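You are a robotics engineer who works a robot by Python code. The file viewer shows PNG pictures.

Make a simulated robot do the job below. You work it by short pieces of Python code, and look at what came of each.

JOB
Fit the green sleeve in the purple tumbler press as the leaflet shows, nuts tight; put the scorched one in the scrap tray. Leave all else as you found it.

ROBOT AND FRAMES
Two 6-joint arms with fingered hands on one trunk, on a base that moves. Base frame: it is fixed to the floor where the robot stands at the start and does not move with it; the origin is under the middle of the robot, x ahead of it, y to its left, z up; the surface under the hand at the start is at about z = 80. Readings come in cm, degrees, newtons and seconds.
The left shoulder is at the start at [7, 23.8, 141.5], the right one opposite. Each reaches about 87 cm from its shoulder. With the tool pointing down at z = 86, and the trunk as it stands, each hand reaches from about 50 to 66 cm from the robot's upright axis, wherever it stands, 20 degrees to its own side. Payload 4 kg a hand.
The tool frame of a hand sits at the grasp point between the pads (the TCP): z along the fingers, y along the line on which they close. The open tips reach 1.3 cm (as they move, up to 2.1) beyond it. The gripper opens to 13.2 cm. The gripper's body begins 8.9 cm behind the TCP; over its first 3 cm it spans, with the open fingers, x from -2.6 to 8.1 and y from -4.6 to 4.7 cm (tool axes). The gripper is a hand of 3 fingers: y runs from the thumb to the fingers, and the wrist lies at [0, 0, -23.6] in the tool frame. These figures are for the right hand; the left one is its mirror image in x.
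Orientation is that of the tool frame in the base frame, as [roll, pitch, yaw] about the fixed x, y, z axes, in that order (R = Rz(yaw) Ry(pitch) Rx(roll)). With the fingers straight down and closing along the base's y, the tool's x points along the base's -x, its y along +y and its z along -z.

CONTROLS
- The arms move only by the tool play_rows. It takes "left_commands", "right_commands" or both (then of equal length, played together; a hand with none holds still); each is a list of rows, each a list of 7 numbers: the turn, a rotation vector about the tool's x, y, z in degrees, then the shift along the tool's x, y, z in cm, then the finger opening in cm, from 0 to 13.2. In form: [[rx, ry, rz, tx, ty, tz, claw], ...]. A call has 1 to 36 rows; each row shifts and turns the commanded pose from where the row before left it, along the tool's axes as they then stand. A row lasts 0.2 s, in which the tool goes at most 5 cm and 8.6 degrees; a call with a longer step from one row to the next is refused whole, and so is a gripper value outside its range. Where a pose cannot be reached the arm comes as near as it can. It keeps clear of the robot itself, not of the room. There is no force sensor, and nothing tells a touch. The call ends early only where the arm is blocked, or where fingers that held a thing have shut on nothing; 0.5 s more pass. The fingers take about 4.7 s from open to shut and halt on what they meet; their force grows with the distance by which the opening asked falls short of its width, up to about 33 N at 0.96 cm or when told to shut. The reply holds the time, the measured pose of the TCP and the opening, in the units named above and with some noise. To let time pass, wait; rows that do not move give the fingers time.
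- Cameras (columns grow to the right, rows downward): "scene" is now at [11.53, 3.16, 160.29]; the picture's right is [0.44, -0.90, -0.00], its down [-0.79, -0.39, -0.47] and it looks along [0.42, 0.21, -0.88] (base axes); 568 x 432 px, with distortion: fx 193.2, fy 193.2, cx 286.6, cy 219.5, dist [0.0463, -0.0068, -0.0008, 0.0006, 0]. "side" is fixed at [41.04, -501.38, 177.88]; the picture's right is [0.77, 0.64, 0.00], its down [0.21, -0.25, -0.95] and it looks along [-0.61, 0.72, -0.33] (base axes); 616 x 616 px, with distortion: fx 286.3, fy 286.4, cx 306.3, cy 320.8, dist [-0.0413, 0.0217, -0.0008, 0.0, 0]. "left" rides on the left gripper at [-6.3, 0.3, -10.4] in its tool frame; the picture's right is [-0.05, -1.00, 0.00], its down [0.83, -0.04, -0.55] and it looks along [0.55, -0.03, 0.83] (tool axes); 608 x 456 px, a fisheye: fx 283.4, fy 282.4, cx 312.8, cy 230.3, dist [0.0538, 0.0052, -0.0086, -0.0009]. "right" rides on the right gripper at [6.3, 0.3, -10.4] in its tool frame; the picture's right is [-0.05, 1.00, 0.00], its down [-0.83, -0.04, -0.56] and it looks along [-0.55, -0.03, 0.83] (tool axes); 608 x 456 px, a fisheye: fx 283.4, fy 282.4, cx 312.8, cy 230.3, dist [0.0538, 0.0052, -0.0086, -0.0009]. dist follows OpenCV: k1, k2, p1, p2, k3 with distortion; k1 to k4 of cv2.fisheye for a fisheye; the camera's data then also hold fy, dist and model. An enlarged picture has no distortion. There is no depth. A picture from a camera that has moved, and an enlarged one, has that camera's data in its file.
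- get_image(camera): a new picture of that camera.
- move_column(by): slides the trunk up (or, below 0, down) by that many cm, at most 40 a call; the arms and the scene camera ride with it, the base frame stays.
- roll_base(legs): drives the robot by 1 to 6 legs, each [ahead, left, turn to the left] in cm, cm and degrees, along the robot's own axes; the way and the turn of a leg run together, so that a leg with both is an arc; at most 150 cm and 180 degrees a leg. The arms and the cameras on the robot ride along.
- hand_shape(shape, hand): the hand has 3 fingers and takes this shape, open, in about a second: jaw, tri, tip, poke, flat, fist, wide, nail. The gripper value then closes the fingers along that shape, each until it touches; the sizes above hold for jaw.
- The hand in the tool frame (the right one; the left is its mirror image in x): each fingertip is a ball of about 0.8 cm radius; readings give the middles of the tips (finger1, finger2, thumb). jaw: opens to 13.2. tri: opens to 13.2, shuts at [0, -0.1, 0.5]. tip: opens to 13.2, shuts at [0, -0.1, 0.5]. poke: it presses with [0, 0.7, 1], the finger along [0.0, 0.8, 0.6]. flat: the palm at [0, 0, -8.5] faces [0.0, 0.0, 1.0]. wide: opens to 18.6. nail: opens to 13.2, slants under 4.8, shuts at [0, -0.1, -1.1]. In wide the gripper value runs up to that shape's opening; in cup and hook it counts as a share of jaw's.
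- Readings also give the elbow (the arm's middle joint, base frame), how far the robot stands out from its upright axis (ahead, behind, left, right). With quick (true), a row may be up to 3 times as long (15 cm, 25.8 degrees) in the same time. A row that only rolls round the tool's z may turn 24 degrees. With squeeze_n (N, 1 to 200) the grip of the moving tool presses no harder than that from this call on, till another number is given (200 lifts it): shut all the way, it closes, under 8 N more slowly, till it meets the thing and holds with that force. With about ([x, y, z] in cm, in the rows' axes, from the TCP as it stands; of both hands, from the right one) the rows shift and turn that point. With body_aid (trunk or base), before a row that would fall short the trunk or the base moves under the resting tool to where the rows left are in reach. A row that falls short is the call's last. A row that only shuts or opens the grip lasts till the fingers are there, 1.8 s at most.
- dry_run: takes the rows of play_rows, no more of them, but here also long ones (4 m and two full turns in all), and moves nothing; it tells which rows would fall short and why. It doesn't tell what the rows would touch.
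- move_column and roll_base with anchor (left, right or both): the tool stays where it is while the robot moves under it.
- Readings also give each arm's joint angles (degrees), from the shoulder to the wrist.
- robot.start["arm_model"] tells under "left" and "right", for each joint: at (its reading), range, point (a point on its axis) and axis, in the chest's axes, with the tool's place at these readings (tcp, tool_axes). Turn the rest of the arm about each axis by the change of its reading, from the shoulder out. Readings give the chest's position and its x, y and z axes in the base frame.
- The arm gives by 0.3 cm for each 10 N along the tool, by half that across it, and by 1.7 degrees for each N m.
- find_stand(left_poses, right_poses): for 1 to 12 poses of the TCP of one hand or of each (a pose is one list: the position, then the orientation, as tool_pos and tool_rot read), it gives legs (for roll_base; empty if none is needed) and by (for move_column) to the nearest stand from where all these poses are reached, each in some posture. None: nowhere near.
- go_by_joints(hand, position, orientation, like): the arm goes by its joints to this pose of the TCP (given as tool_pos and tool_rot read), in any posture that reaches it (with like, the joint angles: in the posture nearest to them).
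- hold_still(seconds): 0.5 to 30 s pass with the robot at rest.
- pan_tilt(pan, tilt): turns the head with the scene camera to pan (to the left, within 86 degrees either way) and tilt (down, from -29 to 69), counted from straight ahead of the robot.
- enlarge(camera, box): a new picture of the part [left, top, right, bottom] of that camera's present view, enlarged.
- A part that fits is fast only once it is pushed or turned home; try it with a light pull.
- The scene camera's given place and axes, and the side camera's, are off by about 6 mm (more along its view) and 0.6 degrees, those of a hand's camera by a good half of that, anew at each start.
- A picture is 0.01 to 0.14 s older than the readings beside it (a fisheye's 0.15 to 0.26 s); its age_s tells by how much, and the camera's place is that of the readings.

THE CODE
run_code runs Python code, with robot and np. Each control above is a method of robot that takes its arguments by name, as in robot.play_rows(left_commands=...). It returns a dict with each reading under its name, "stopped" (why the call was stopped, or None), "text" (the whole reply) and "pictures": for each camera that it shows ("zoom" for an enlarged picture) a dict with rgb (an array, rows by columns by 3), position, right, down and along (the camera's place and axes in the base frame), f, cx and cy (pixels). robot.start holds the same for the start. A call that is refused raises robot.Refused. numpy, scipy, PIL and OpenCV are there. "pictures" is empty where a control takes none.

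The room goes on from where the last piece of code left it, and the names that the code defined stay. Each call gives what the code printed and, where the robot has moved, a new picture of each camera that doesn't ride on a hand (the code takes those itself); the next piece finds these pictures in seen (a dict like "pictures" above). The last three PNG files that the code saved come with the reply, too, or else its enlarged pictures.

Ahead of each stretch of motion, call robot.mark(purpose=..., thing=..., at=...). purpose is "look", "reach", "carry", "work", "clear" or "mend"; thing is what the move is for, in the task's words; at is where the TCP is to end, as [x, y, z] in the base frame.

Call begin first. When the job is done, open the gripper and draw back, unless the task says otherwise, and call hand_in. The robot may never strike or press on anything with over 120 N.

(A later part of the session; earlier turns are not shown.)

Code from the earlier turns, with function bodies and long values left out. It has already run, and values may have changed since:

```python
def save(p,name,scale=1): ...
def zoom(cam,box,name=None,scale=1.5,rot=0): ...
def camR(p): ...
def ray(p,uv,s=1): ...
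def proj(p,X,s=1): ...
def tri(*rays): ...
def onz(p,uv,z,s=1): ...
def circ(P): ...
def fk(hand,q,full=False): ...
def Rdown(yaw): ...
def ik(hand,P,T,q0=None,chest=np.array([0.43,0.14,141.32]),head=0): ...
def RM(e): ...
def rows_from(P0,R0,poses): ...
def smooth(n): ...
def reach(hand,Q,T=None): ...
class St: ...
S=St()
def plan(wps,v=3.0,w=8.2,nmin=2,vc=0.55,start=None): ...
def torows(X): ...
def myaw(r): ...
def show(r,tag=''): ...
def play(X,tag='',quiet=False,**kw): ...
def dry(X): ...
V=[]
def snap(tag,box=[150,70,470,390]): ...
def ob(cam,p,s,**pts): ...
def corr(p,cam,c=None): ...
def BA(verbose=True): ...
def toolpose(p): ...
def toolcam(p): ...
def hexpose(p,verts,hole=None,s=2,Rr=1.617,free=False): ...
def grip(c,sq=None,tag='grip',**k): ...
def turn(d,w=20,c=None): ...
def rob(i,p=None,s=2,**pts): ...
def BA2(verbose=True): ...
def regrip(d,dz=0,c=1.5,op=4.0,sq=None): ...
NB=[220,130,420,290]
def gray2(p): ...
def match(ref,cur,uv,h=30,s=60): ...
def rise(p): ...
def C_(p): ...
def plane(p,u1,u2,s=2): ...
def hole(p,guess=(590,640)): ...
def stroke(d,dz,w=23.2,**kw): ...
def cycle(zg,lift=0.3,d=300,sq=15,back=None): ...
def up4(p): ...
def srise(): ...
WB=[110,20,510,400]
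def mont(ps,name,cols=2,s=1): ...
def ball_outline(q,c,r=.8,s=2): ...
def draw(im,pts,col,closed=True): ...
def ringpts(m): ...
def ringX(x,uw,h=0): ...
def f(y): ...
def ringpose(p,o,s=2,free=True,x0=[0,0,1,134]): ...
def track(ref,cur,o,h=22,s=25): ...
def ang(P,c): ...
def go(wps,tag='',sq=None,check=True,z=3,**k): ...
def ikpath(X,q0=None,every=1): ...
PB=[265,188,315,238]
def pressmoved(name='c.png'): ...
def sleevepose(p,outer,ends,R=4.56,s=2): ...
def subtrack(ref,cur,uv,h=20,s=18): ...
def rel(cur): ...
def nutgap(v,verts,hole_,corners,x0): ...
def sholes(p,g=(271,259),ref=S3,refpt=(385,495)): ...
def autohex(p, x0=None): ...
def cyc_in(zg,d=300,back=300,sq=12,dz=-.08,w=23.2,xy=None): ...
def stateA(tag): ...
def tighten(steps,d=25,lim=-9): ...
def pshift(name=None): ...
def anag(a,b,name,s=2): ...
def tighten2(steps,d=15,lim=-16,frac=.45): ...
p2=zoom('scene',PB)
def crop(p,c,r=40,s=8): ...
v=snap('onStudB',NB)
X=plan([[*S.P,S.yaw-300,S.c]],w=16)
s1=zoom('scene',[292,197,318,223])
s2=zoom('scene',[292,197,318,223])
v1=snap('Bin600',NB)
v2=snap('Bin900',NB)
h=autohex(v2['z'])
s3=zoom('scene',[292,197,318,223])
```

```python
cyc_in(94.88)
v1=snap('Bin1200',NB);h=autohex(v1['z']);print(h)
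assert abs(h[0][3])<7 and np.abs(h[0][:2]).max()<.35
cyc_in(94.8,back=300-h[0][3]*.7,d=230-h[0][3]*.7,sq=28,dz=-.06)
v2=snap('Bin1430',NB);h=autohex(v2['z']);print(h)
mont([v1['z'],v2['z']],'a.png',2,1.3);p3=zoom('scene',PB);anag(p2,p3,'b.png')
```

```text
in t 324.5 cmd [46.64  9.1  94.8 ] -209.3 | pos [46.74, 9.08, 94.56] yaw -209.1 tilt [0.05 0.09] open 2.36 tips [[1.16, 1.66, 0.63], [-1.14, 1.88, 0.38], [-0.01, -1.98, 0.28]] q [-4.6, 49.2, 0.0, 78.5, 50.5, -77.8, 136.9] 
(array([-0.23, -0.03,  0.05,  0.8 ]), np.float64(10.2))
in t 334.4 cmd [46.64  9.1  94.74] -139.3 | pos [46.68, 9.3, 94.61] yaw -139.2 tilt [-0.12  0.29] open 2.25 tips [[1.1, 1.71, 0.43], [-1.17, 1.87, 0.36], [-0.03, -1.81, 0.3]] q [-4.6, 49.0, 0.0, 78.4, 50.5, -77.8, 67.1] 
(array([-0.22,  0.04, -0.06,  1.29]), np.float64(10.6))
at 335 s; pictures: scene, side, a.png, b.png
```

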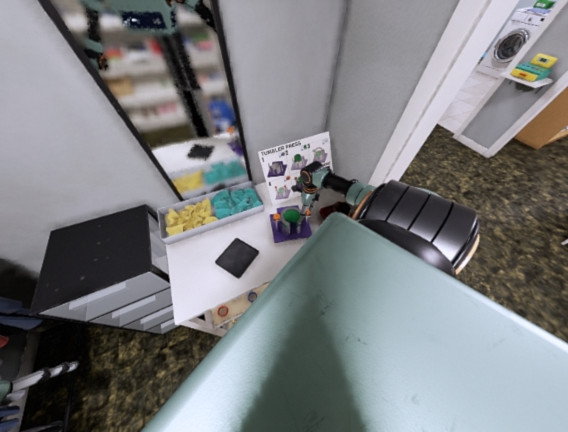

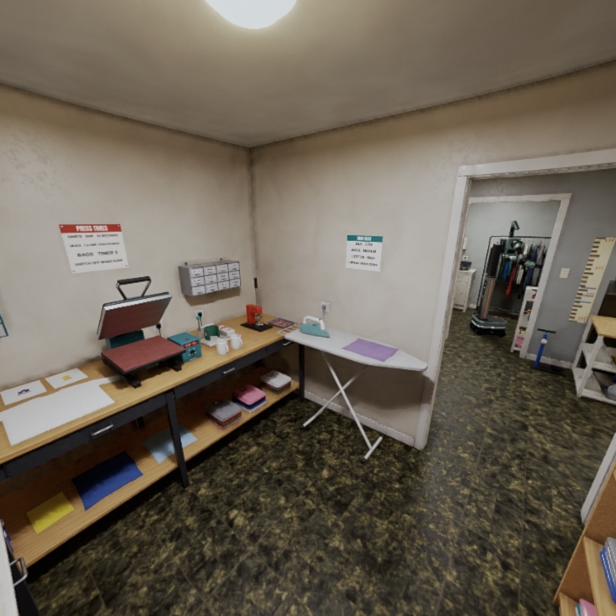

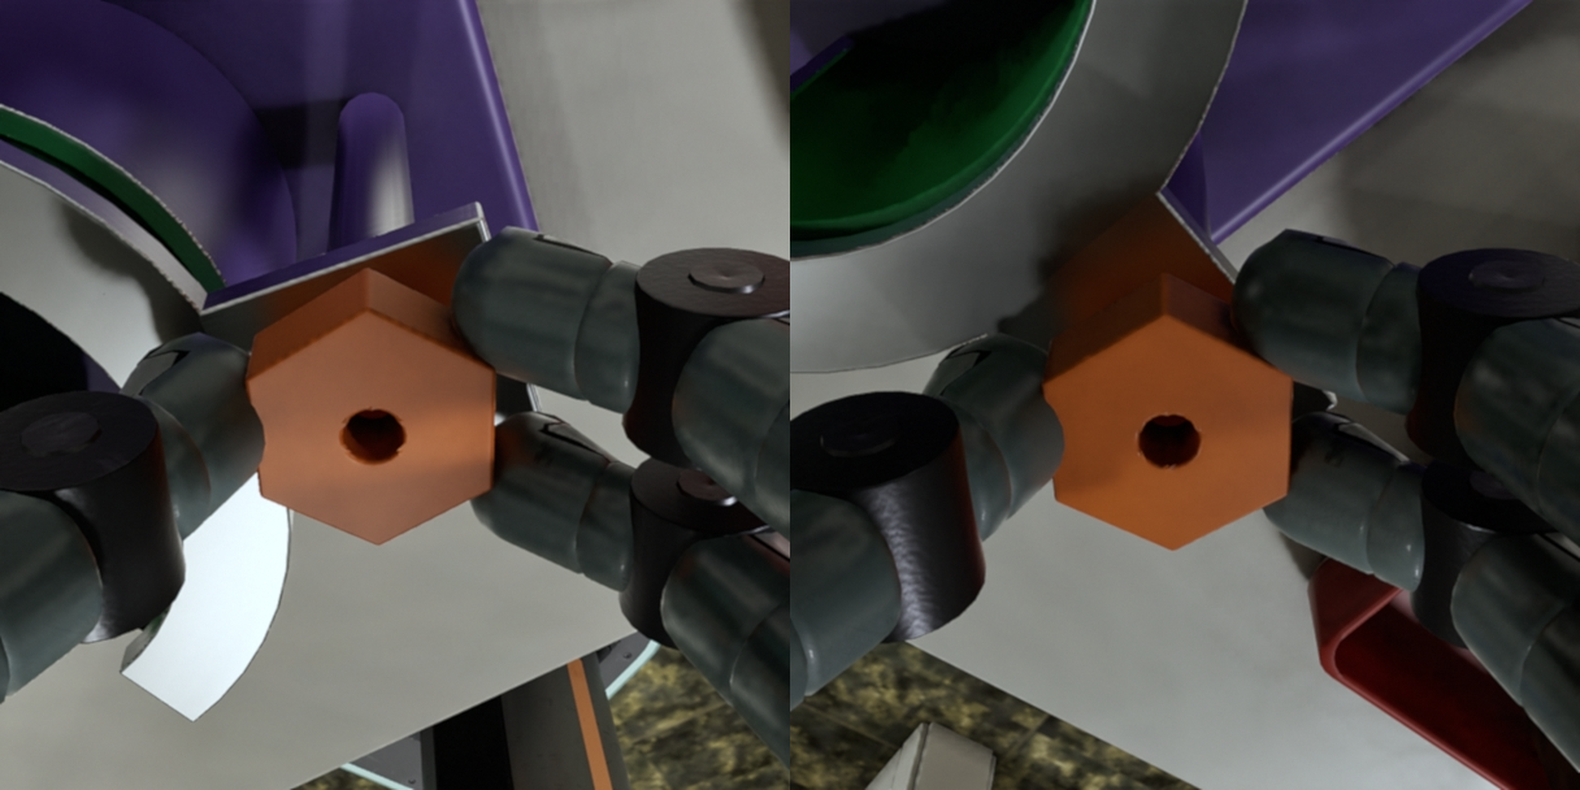

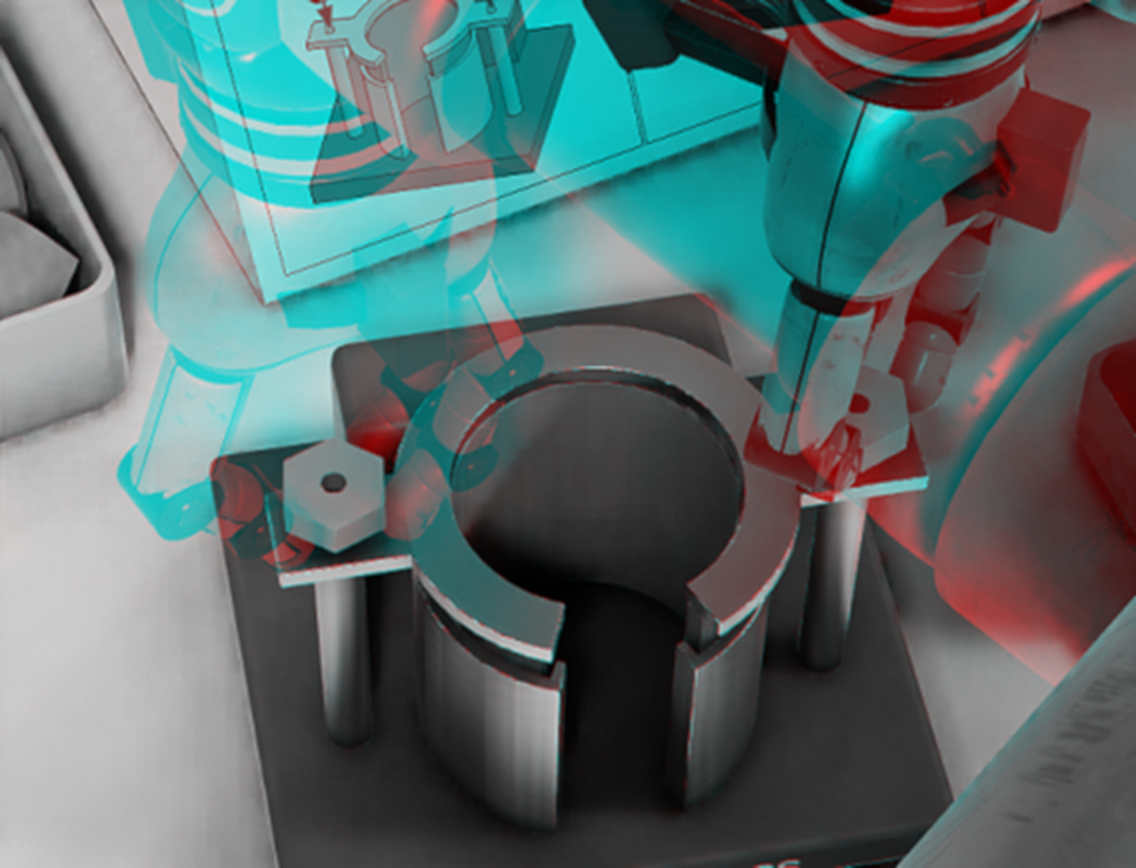

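```python
robot.mark(purpose='work',thing='right nut, tighten',at=list(map(float,S.P)))
PREF=p3
def step(d,w=10):
    X=plan([[*S.P,S.yaw-d,S.c]],w=w);r=play(np.vstack([X]+[X[-1]]*2),quiet=True)
    v=snap('tightB',NB);v['hex']=autohex(v['z']);ps=pshift();h=v['hex'][0]
    print(round(S.yaw,1),round(myaw(r),1),r['right_opening'],v['hex'],'nut at',round(S.yaw-h[3],1),ps[0],r['right_fingertips'],r['right_joint angles'][-1])
    return h,ps[0],v
h,ps,v=step(55)
if h[3]>-8 and np.abs(ps).max()<4: h,ps,v=step(44)
p4=zoom('scene',PB);anag(p3,p4,'b.png');save(v['z'],'a.png',1.5)
```

```text
-194.3 -194.1 2.25 (array([-0.25,  0.04, -0.02,  0.3 ]), np.float64(10.2)) nut at -194.6 [0.67 0.33] [[1.1, 1.71, 0.43], [-1.17, 1.87, 0.36], [-0.03, -1.81, 0.3]] 121.9
-238.3 -237.8 2.25 (array([-0.23,  0.04, -0.07, -3.61]), np.float64(10.3)) nut at -234.7 [1.33 0.67] [[1.1, 1.71, 0.43], [-1.19, 1.87, 0.54], [-0.03, -1.81, 0.3]] 165.7
at 339 s; pictures: scene, side, b.png, a.png
```

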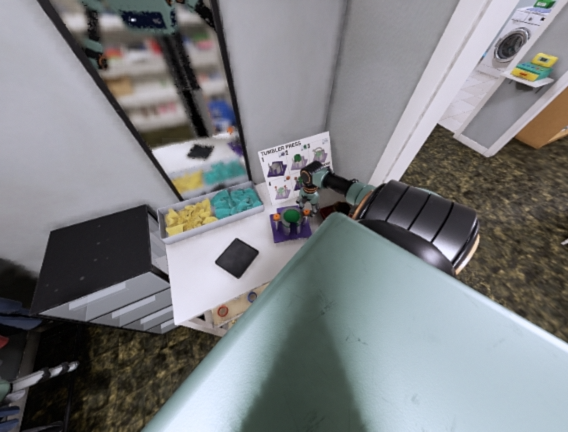

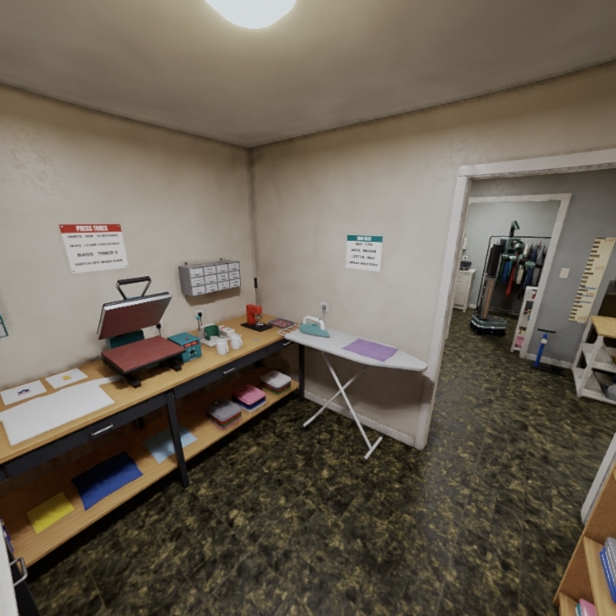

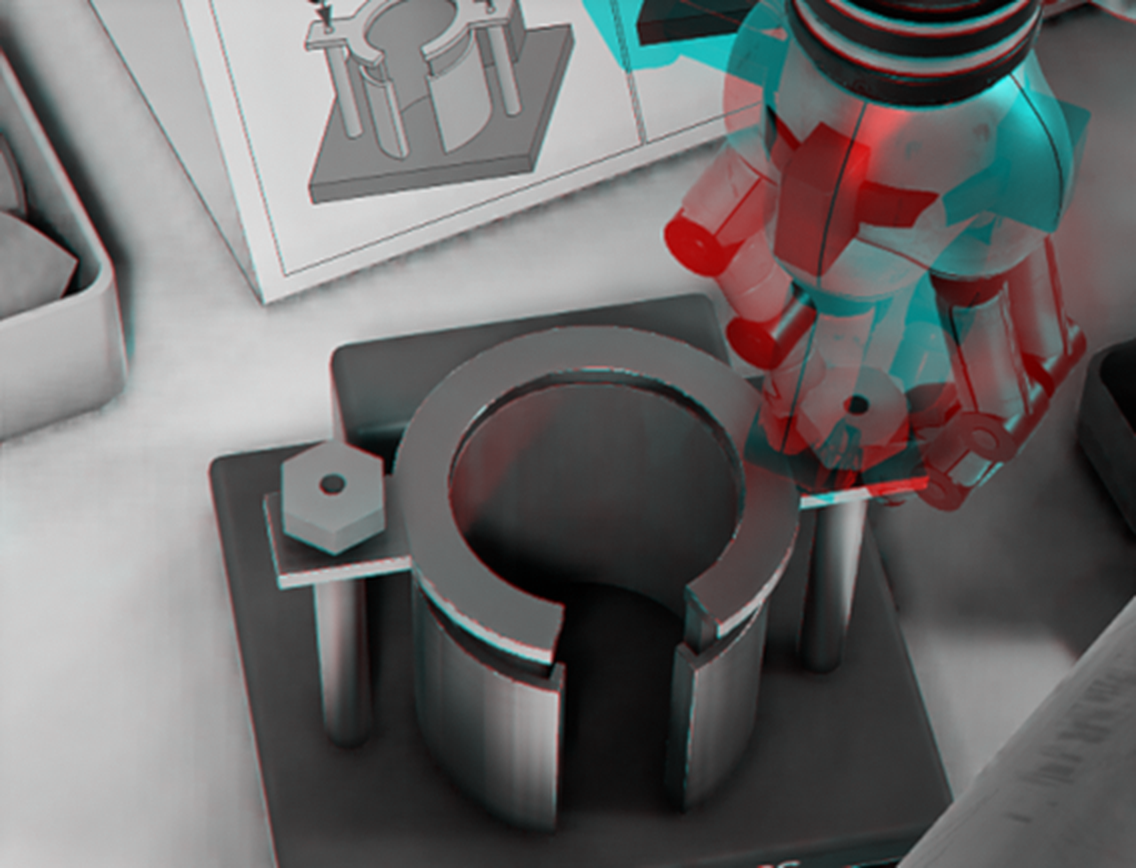

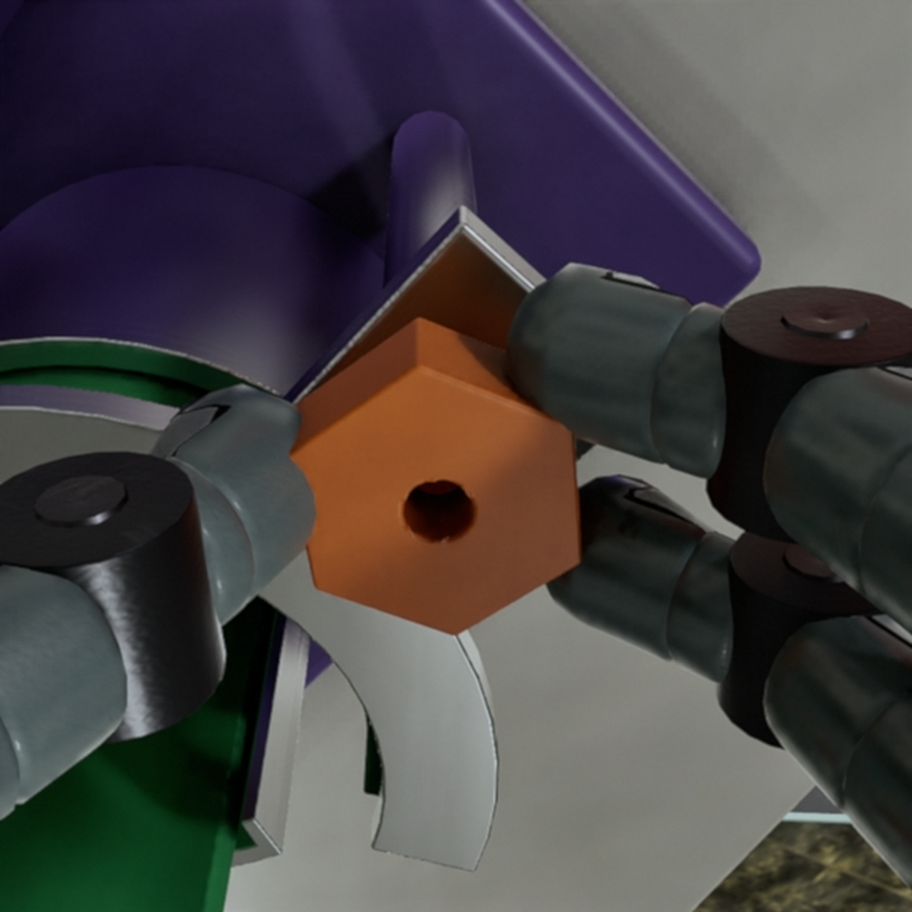

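```python
X=[[*S.P,S.yaw,4.0]]
Y=plan([[*S.P,-113.5,4.0]],w=23.2,start=X[0])
play(X+list(Y)+[[*Y[-1][:4],1.2]],'regrip',squeeze_n=33)
h,ps,v=step(42,7)
for i in range(4):
    if myaw(S.last)-S.yaw>=1.25 or h[3]<-22 or h[3]>10 or np.abs(ps).max()>4.5: break
    h,ps,v=step(10,7)
p4=zoom('scene',PB);anag(p3,p4,'b.png');save(v['z'],'a.png',1.5)
```

```text
regrip t 342.5 cmd [46.64  9.1  94.74] -113.5 | pos [46.45, 9.23, 94.49] yaw -113.5 tilt [-0.17 -0.14] open 2.47 tips [[1.21, 1.81, 0.38], [-1.13, 1.64, 0.46], [-0.03, -1.81, 0.3]] q [-4.8, 48.9, 0.0, 78.7, 50.1, -77.9, 41.4] 
-155.5 -154.1 2.24 (array([  0.25,   0.08,  -0.05, -21.64]), np.float64(8.8)) nut at -133.9 [-0.33 -0.67] [[1.23, 1.69, 0.38], [-1.23, 1.35, 0.25], [-0.03, -1.81, 0.3]] 82.2
at 344 s; pictures: scene, side, b.png, a.png
```

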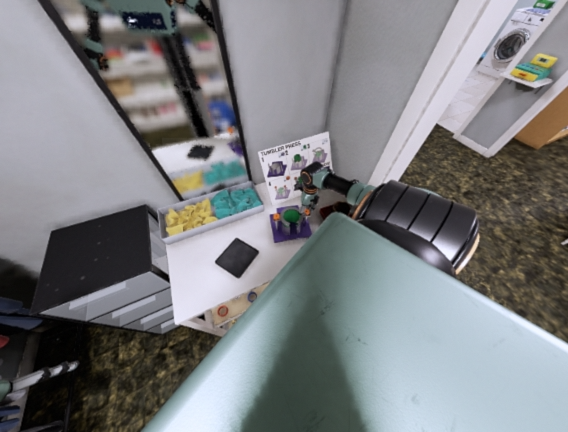

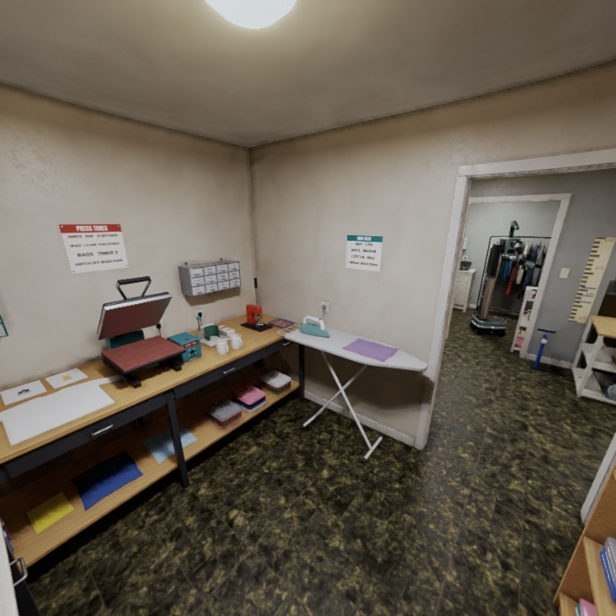

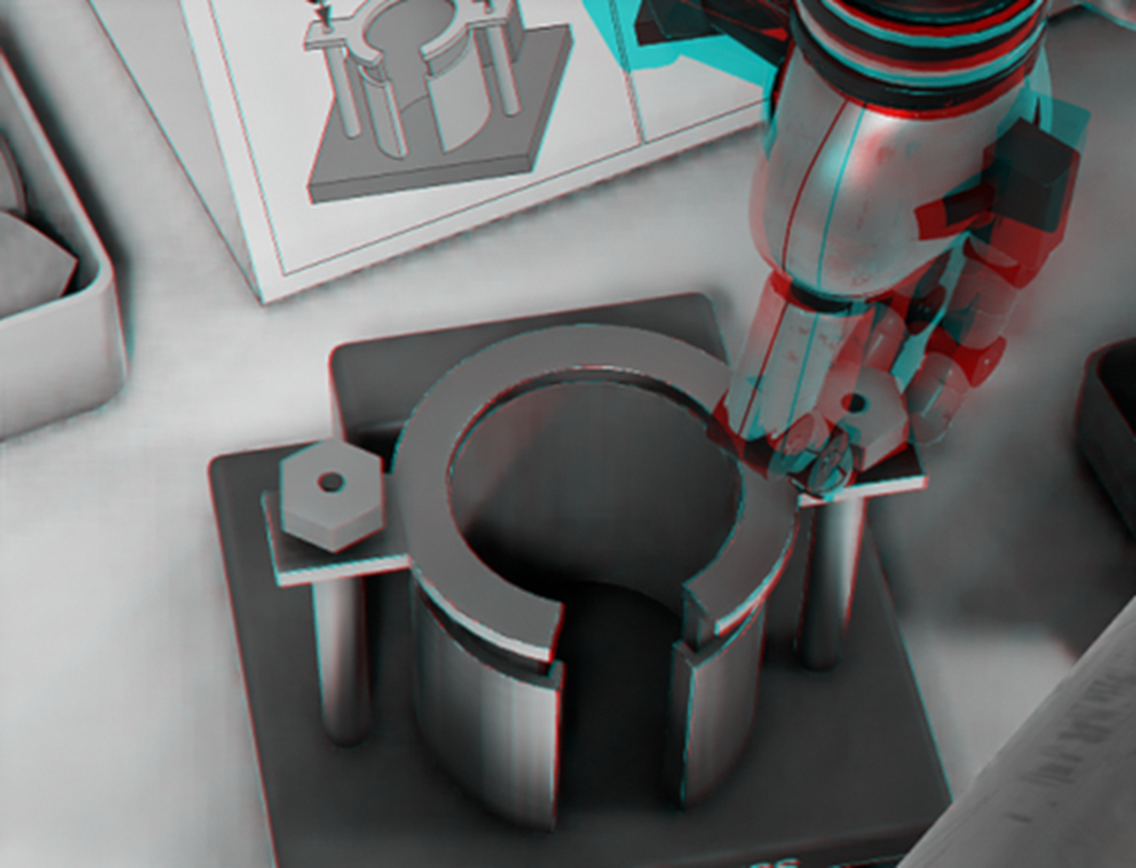

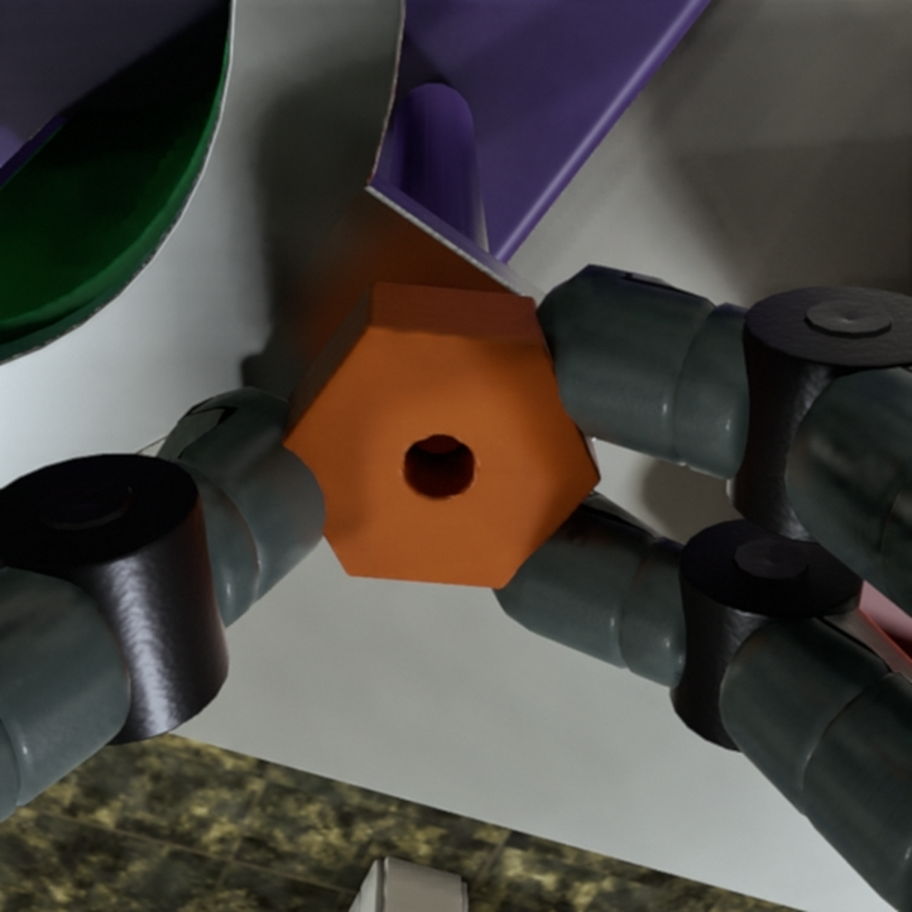

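```python
h,ps,v=step(10,7)
p5=zoom('scene',PB);anag(p4,p5,'b.png');save(v['z'],'a.png',1.5)
```

```text
-165.5 -164.1 2.24 (array([  0.29,   0.08,  -0.05, -24.4 ]), np.float64(8.9)) nut at -141.1 [-1.   -1.67] [[1.19, 1.77, 0.42], [-1.23, 1.35, 0.25], [-0.03, -1.81, 0.3]] 92.2
at 345 s; pictures: scene, side, b.png, a.png
```

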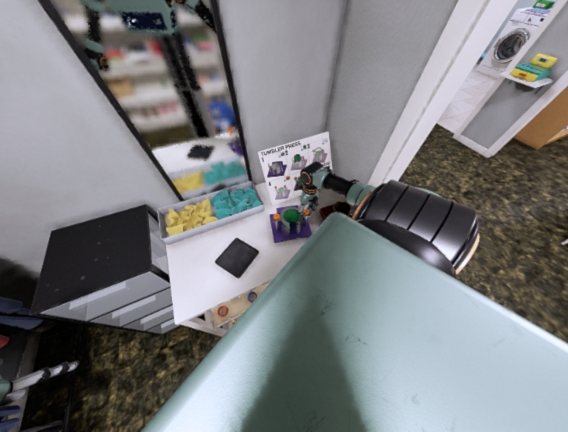

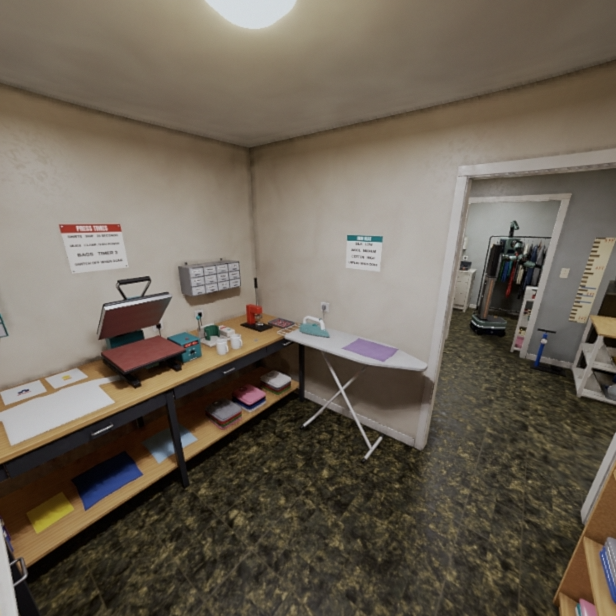

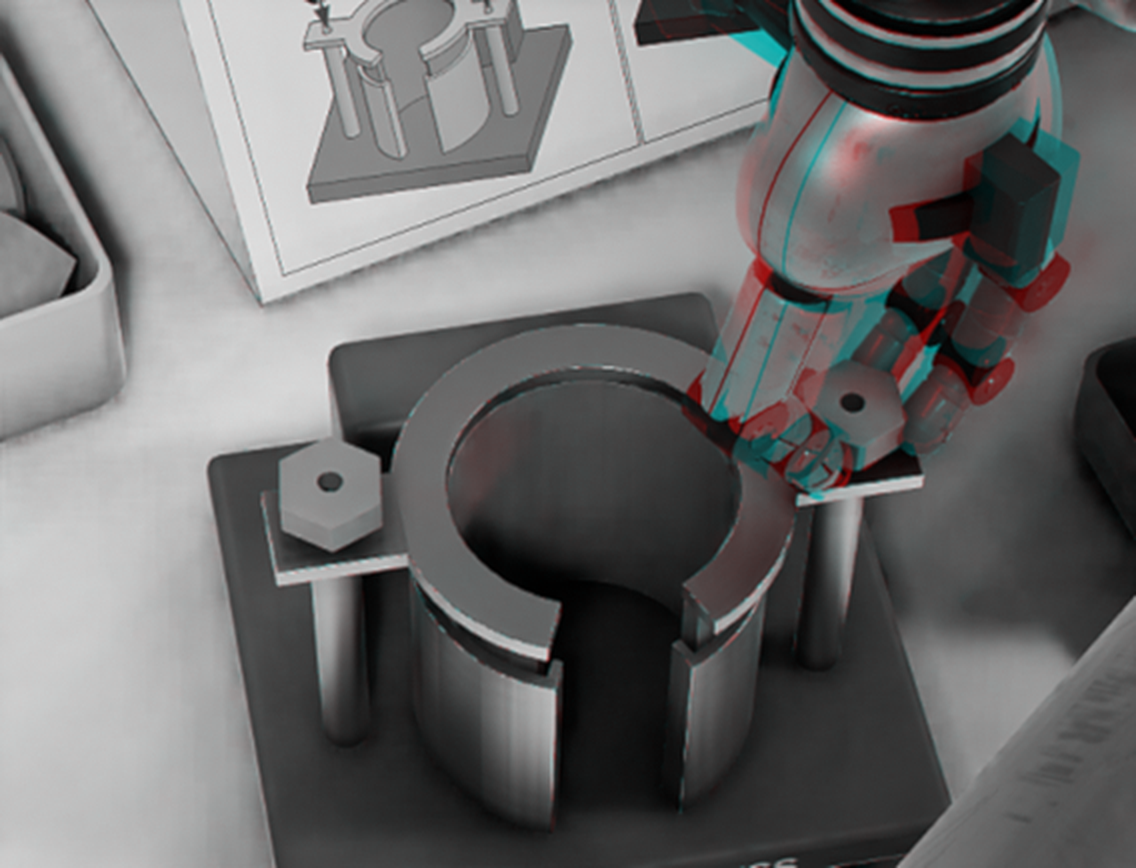

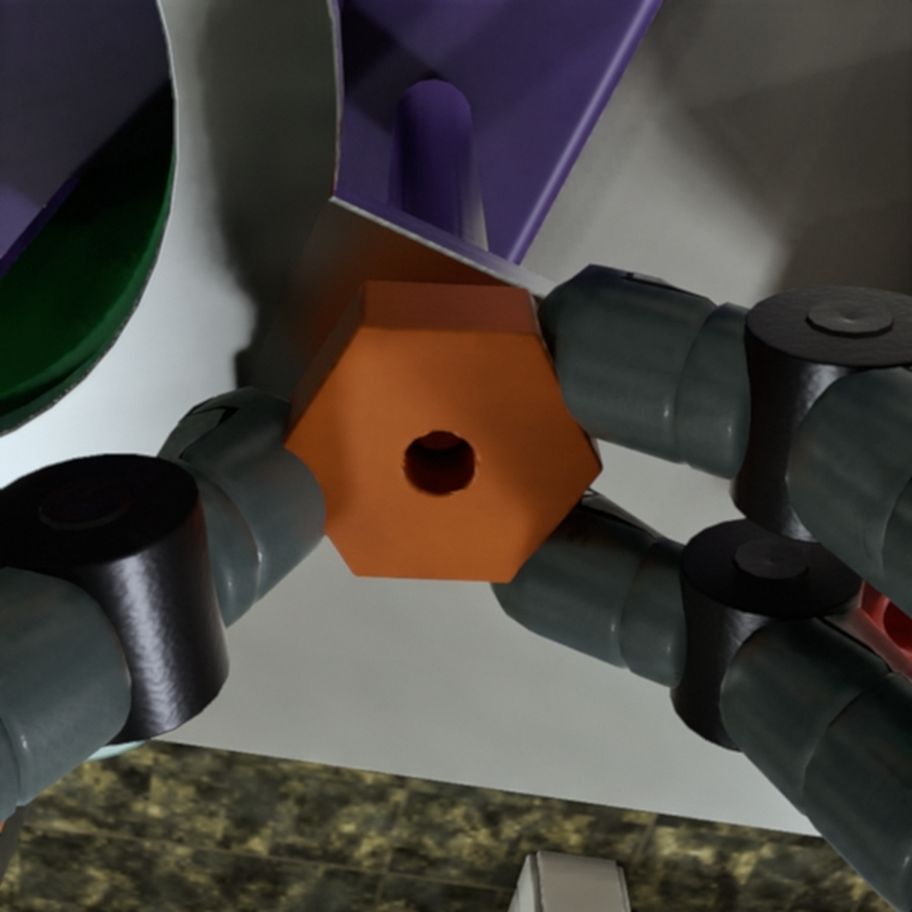

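```python
robot.mark(purpose='clear',thing='right nut',at=[35,10,105])
grip(4.2)
v=snap('B_done',NB);print(autohex(v['z']))
go([[46.55,9.1,97.5,S.yaw,4.8],[42.5,9.4,102.5,S.yaw,6.5],[35,10,105,S.yaw,8.5]],'clear')
v2=snap('end',WB);save(v2['f'],'a.png',2)
zoom('scene',[265,190,345,250],'b.png',2.5)
zoom('scene',[252,125,342,210],'c.png',2.5)
```

```text
grip t 346.9 cmd [46.64  9.1  94.74] -165.5 | pos [46.67, 9.18, 94.67] yaw -165.2 tilt [0.17 0.15] open 4.19 tips [[1.19, 2.95, 0.47], [-1.15, 2.95, 0.5], [0.05, -2.92, 0.43]] q [-4.9, 49.3, 0.0, 78.8, 50.6, -77.5, 93.3] 
(array([ -0.1 ,  -0.04,   0.06, -26.35]), np.float64(11.0))
right hand would fall short: row 5, 6, 7, 8 (row 5: the arm can't take that pose from this posture; short by 1.1 cm and 0.0 degrees; the last pose is in reach with the trunk moved by -55.0 cm; with body_aid the robot looks for a place from which the rows are in reach)
right fingertips at the last pose, as now bent (base frame): [[36.9, 7.5, 104.3], [34.6, 6.9, 104.3], [34.3, 12.9, 104.4]]
Traceback (most recent call last):
  File "code101", line 4, in <module>
    go([[46.55,9.1,97.5,S.yaw,4.8],[42.5,9.4,102.5,S.yaw,6.5],[35,10,105,S.yaw,8.5]],'clear')
    ~~^^^^^^^^^^^^^^^^^^^^^^^^^^^^^^^^^^^^^^^^^^^^^^^^^^^^^^^^^^^^^^^^^^^^^^^^^^^^^^^^^^^^^^^
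  File "code52", line 8, in go
    if 'short' in t: print(t);raise RuntimeError('reach')
                              ^^^^^^^^^^^^^^^^^^^^^^^^^^^
RuntimeError: reach
at 347 s; pictures: scene, side, 630_zoom.png
```

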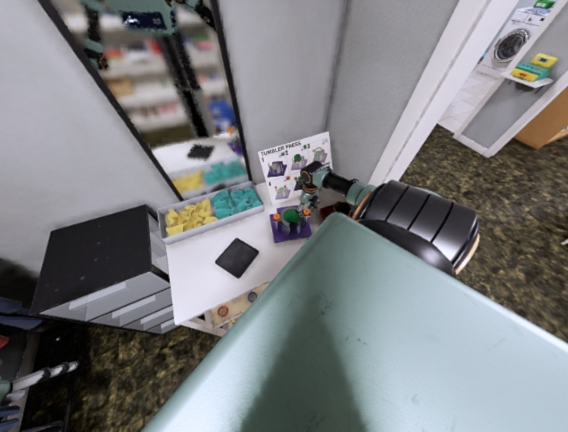

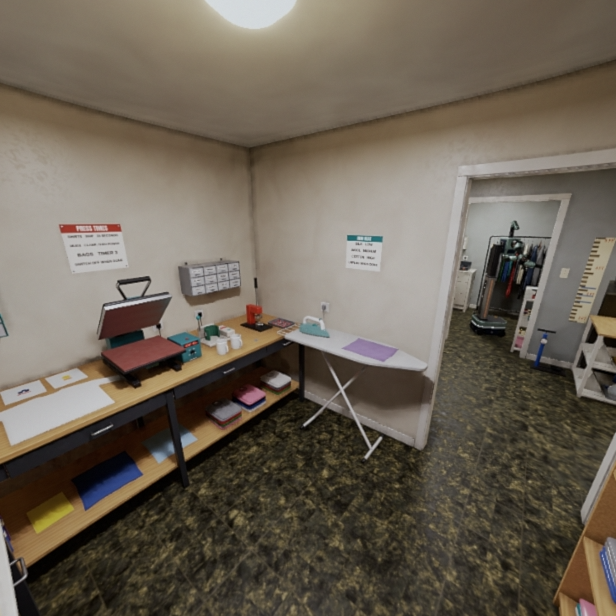

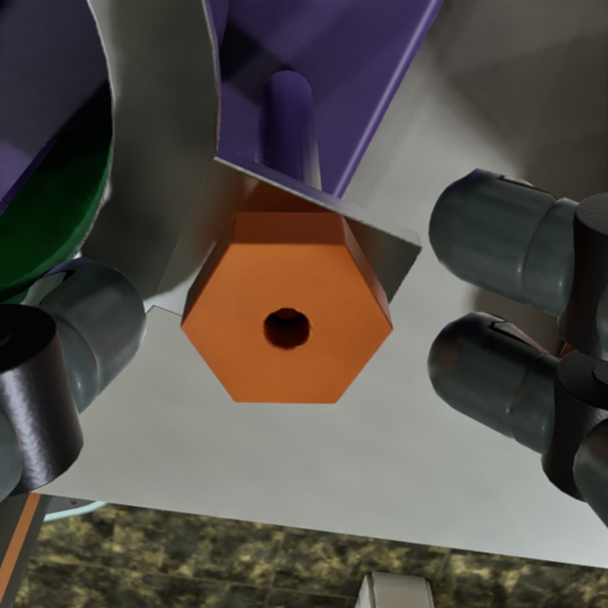

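```python
for e in [(35,22,103),(33,20,101),(32,12,99),(36,18,104),(38,26,106),(34,28,104),(30,20,100)]:
    e=np.array(e,float);m=(np.array([46.5,9.1,0])*.6+e*.4);m[2]=min(e[2],100.5)
    X=plan([[46.55,9.1,97.5,S.yaw,4.8],[*m,S.yaw,6.5],[*e,S.yaw,8.5]]);print(e,dry(X)[:150])
```

```text
[ 35.  22. 103.] every row is in reach
right fingertips at the last pose, as now bent (base frame): [[36.9, 19.5, 102.3], [34.6, 18.9, 102.3], [34.2, 24.9, 102.4]]
[ 33.  20. 101.] every row is in reach
right fingertips at the last pose, as now bent (base frame): [[34.9, 17.5, 100.3], [32.6, 16.9, 100.3], [32.3, 22.9, 100.4]]
[32. 12. 99.] right hand would fall short: row 7, 8 (row 7: the arm can't take that pose from this posture; short by 2.3 cm and 0.0 degrees; the last pose is in rea
[ 36.  18. 104.] every row is in reach
right fingertips at the last pose, as now bent (base frame): [[37.9, 15.5, 103.3], [35.6, 14.9, 103.3], [35.2, 20.9, 103.4]]
[ 38.  26. 106.] every row is in reach
right fingertips at the last pose, as now bent (base frame): [[39.9, 23.5, 105.3], [37.6, 22.9, 105.3], [37.2, 28.9, 105.4]]
[ 34.  28. 104.] every row is in reach
right fingertips at the last pose, as now bent (base frame): [[35.9, 25.5, 103.3], [33.6, 24.9, 103.3], [33.2, 30.9, 103.4]]
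[ 30.  20. 100.] every row is in reach
right fingertips at the last pose, as now bent (base frame): [[31.9, 17.5, 99.3], [29.6, 16.9, 99.3], [29.3, 22.9, 99.4]]
at 347 s; pictures: scene, side
```

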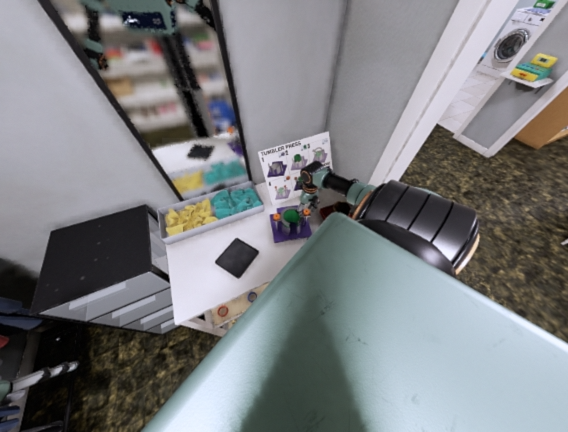

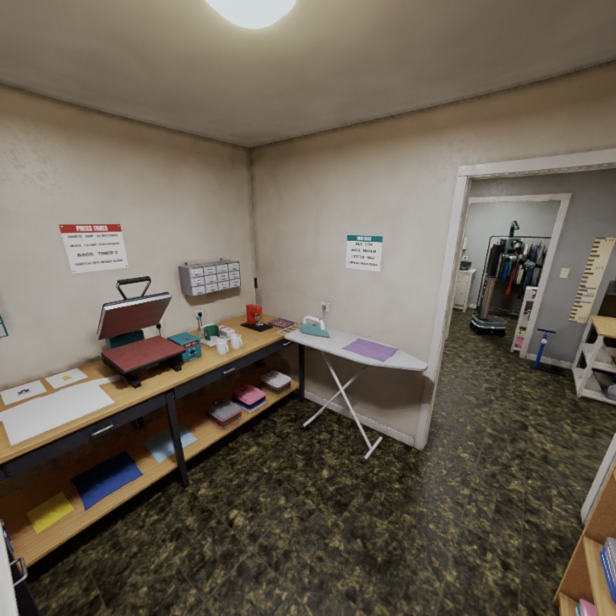

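```python
robot.mark(purpose='clear',thing='tumbler press',at=[32,22,102])
go([[46.55,9.1,97.5,S.yaw+3,4.8],[40.7,14.2,100.7,S.yaw+35,6.5],[32,22,102,-90,9]],'clear')
v2=snap('end',WB);save(v2['f'],'a.png',2.2)
zoom('scene',[265,190,345,250],'b.png',2.5)
zoom('scene',[252,125,342,210],'c.png',2.5)
```

```text
clear t 350.8 cmd [ 32.  22. 102.] -90.0 | pos [31.95, 21.97, 101.86] yaw -90.1 tilt [-0.1 -0.1] open 8.69 tips [[1.27, 5.32, 0.53], [-1.25, 5.35, 0.51], [0.02, -5.42, 0.34]] q [-24.2, 50.8, 0.0, 123.9, 45.1, -89.0, 52.5]
at 351 s; pictures: scene, side, a.png, b.png, c.png
```

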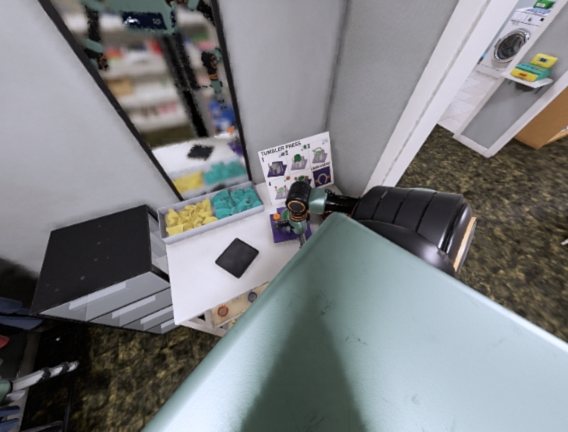

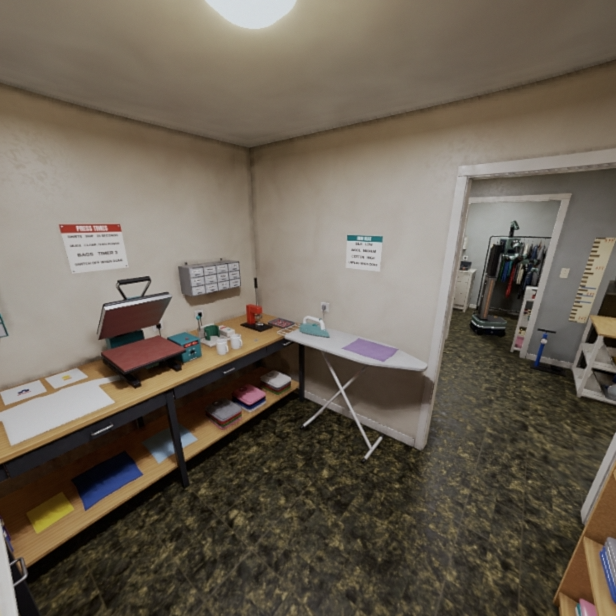

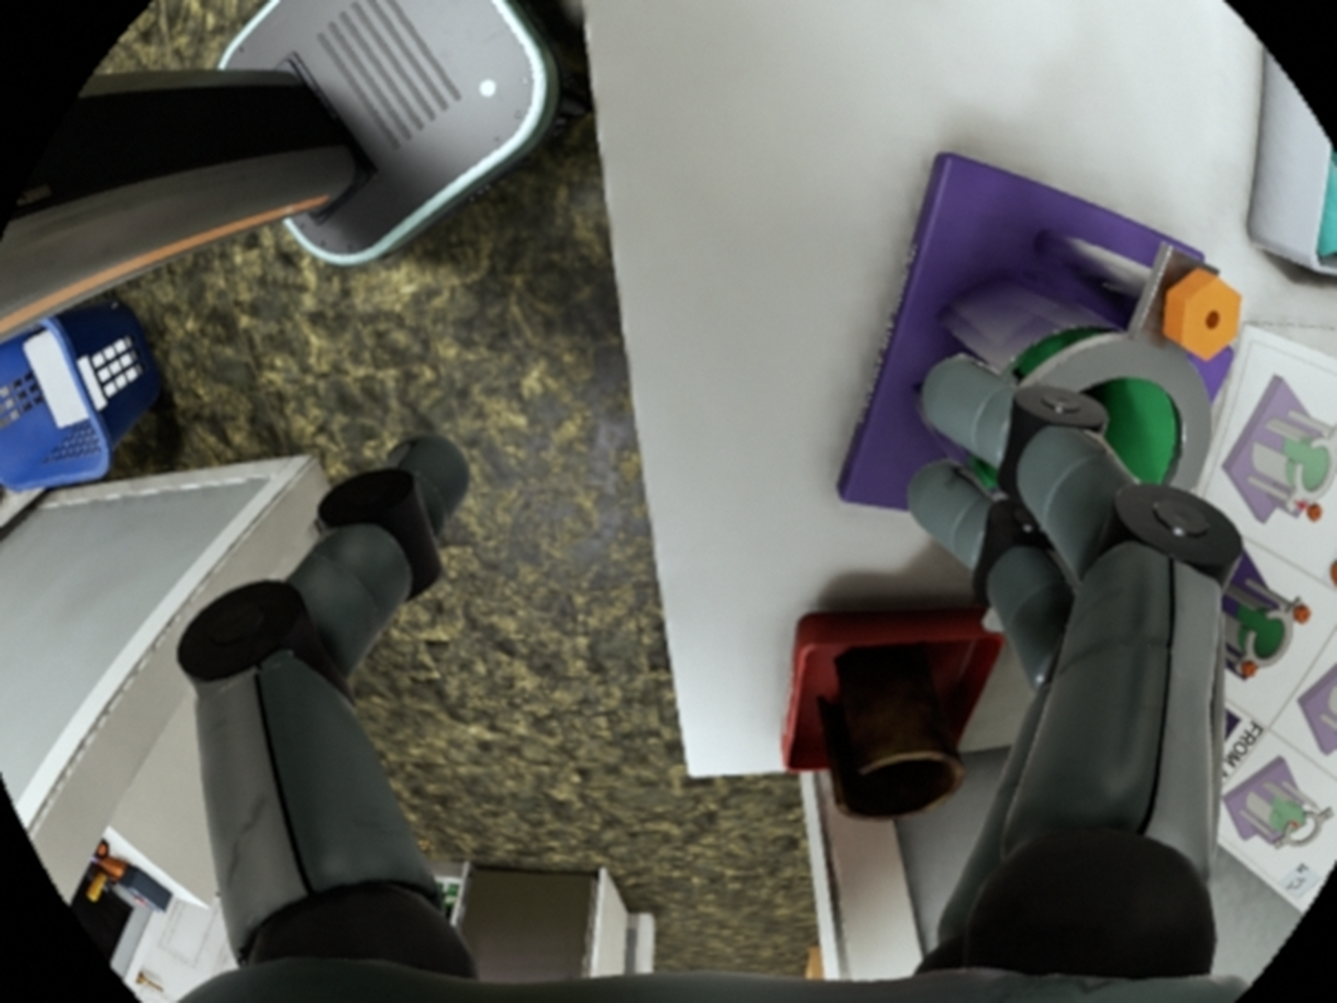

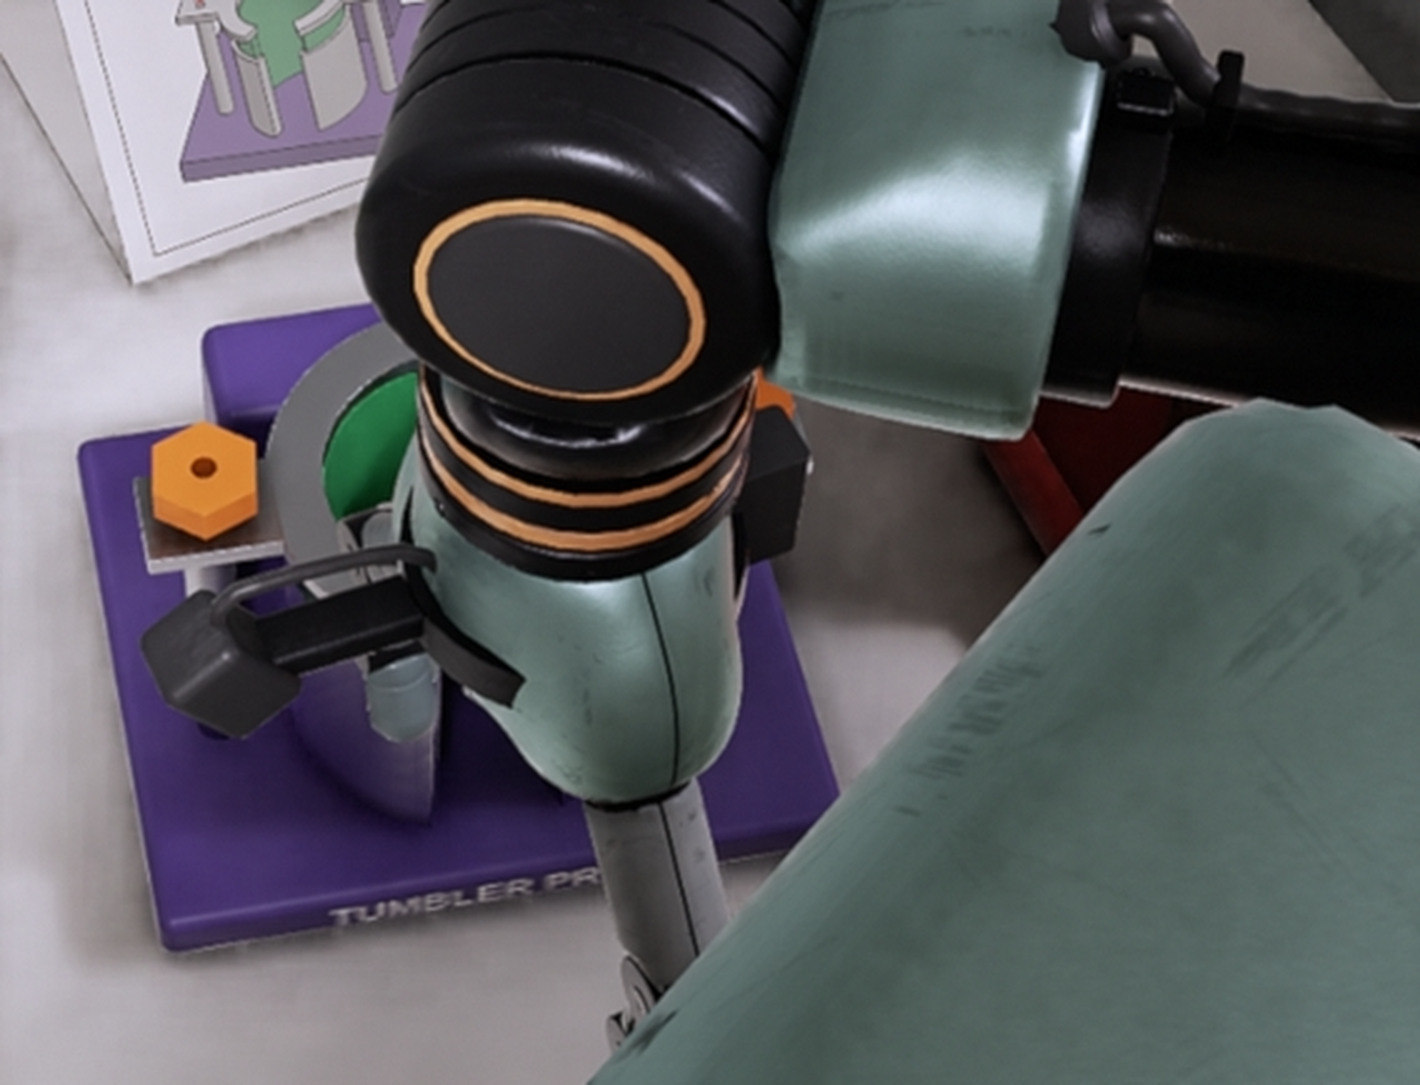

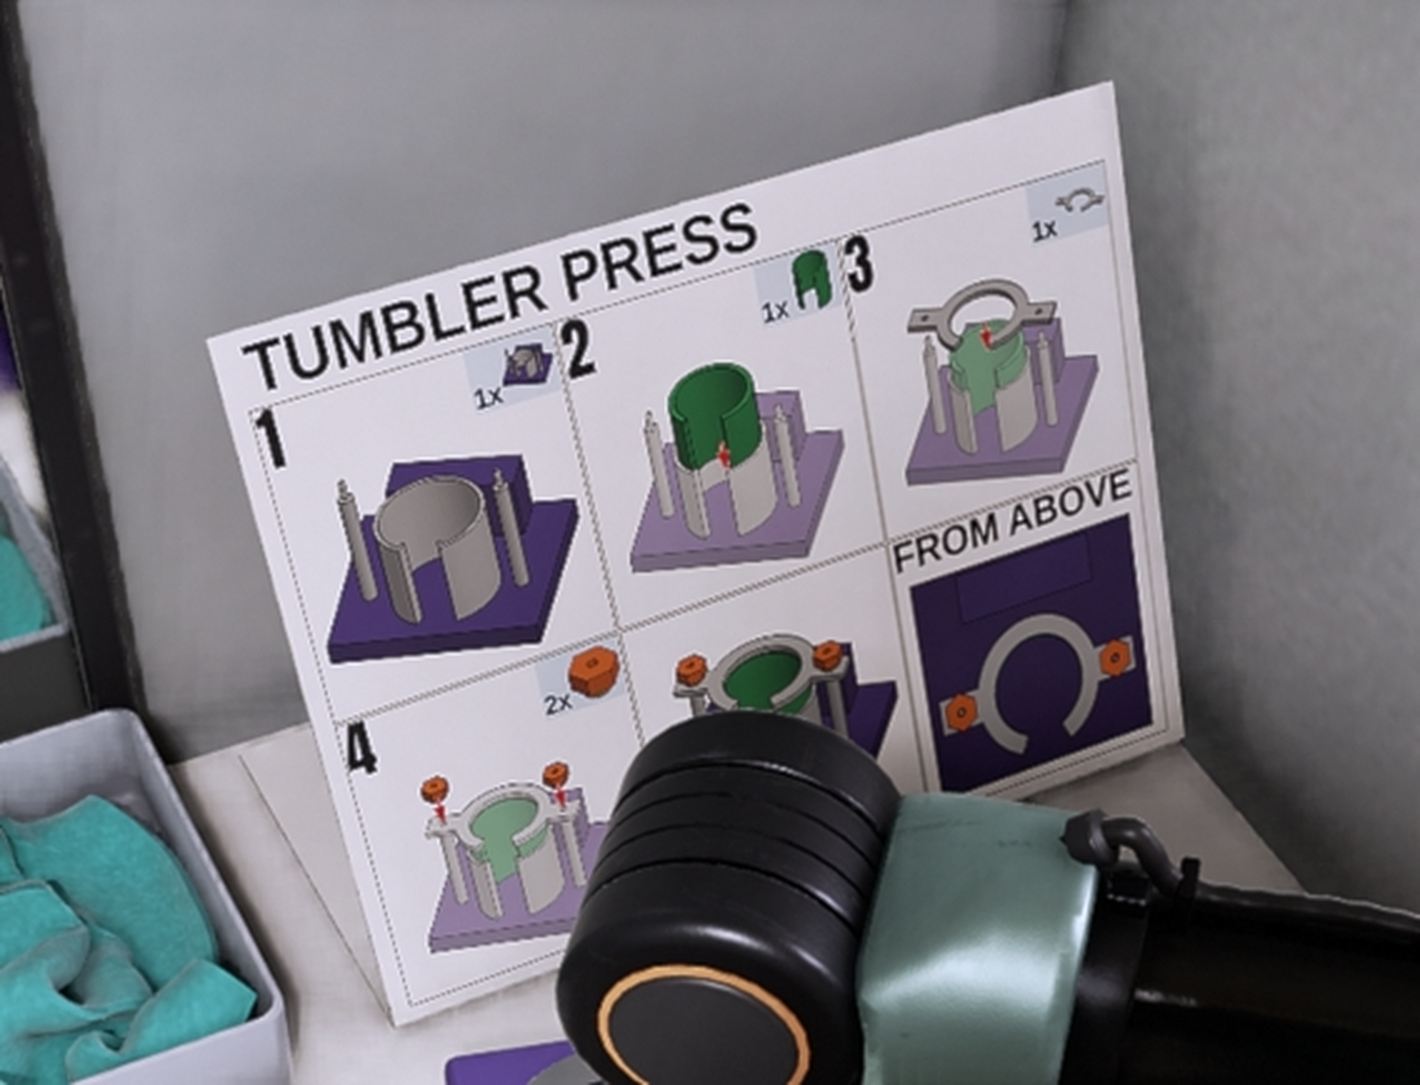

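Request:
hand_in()

```text
Handed in.
```

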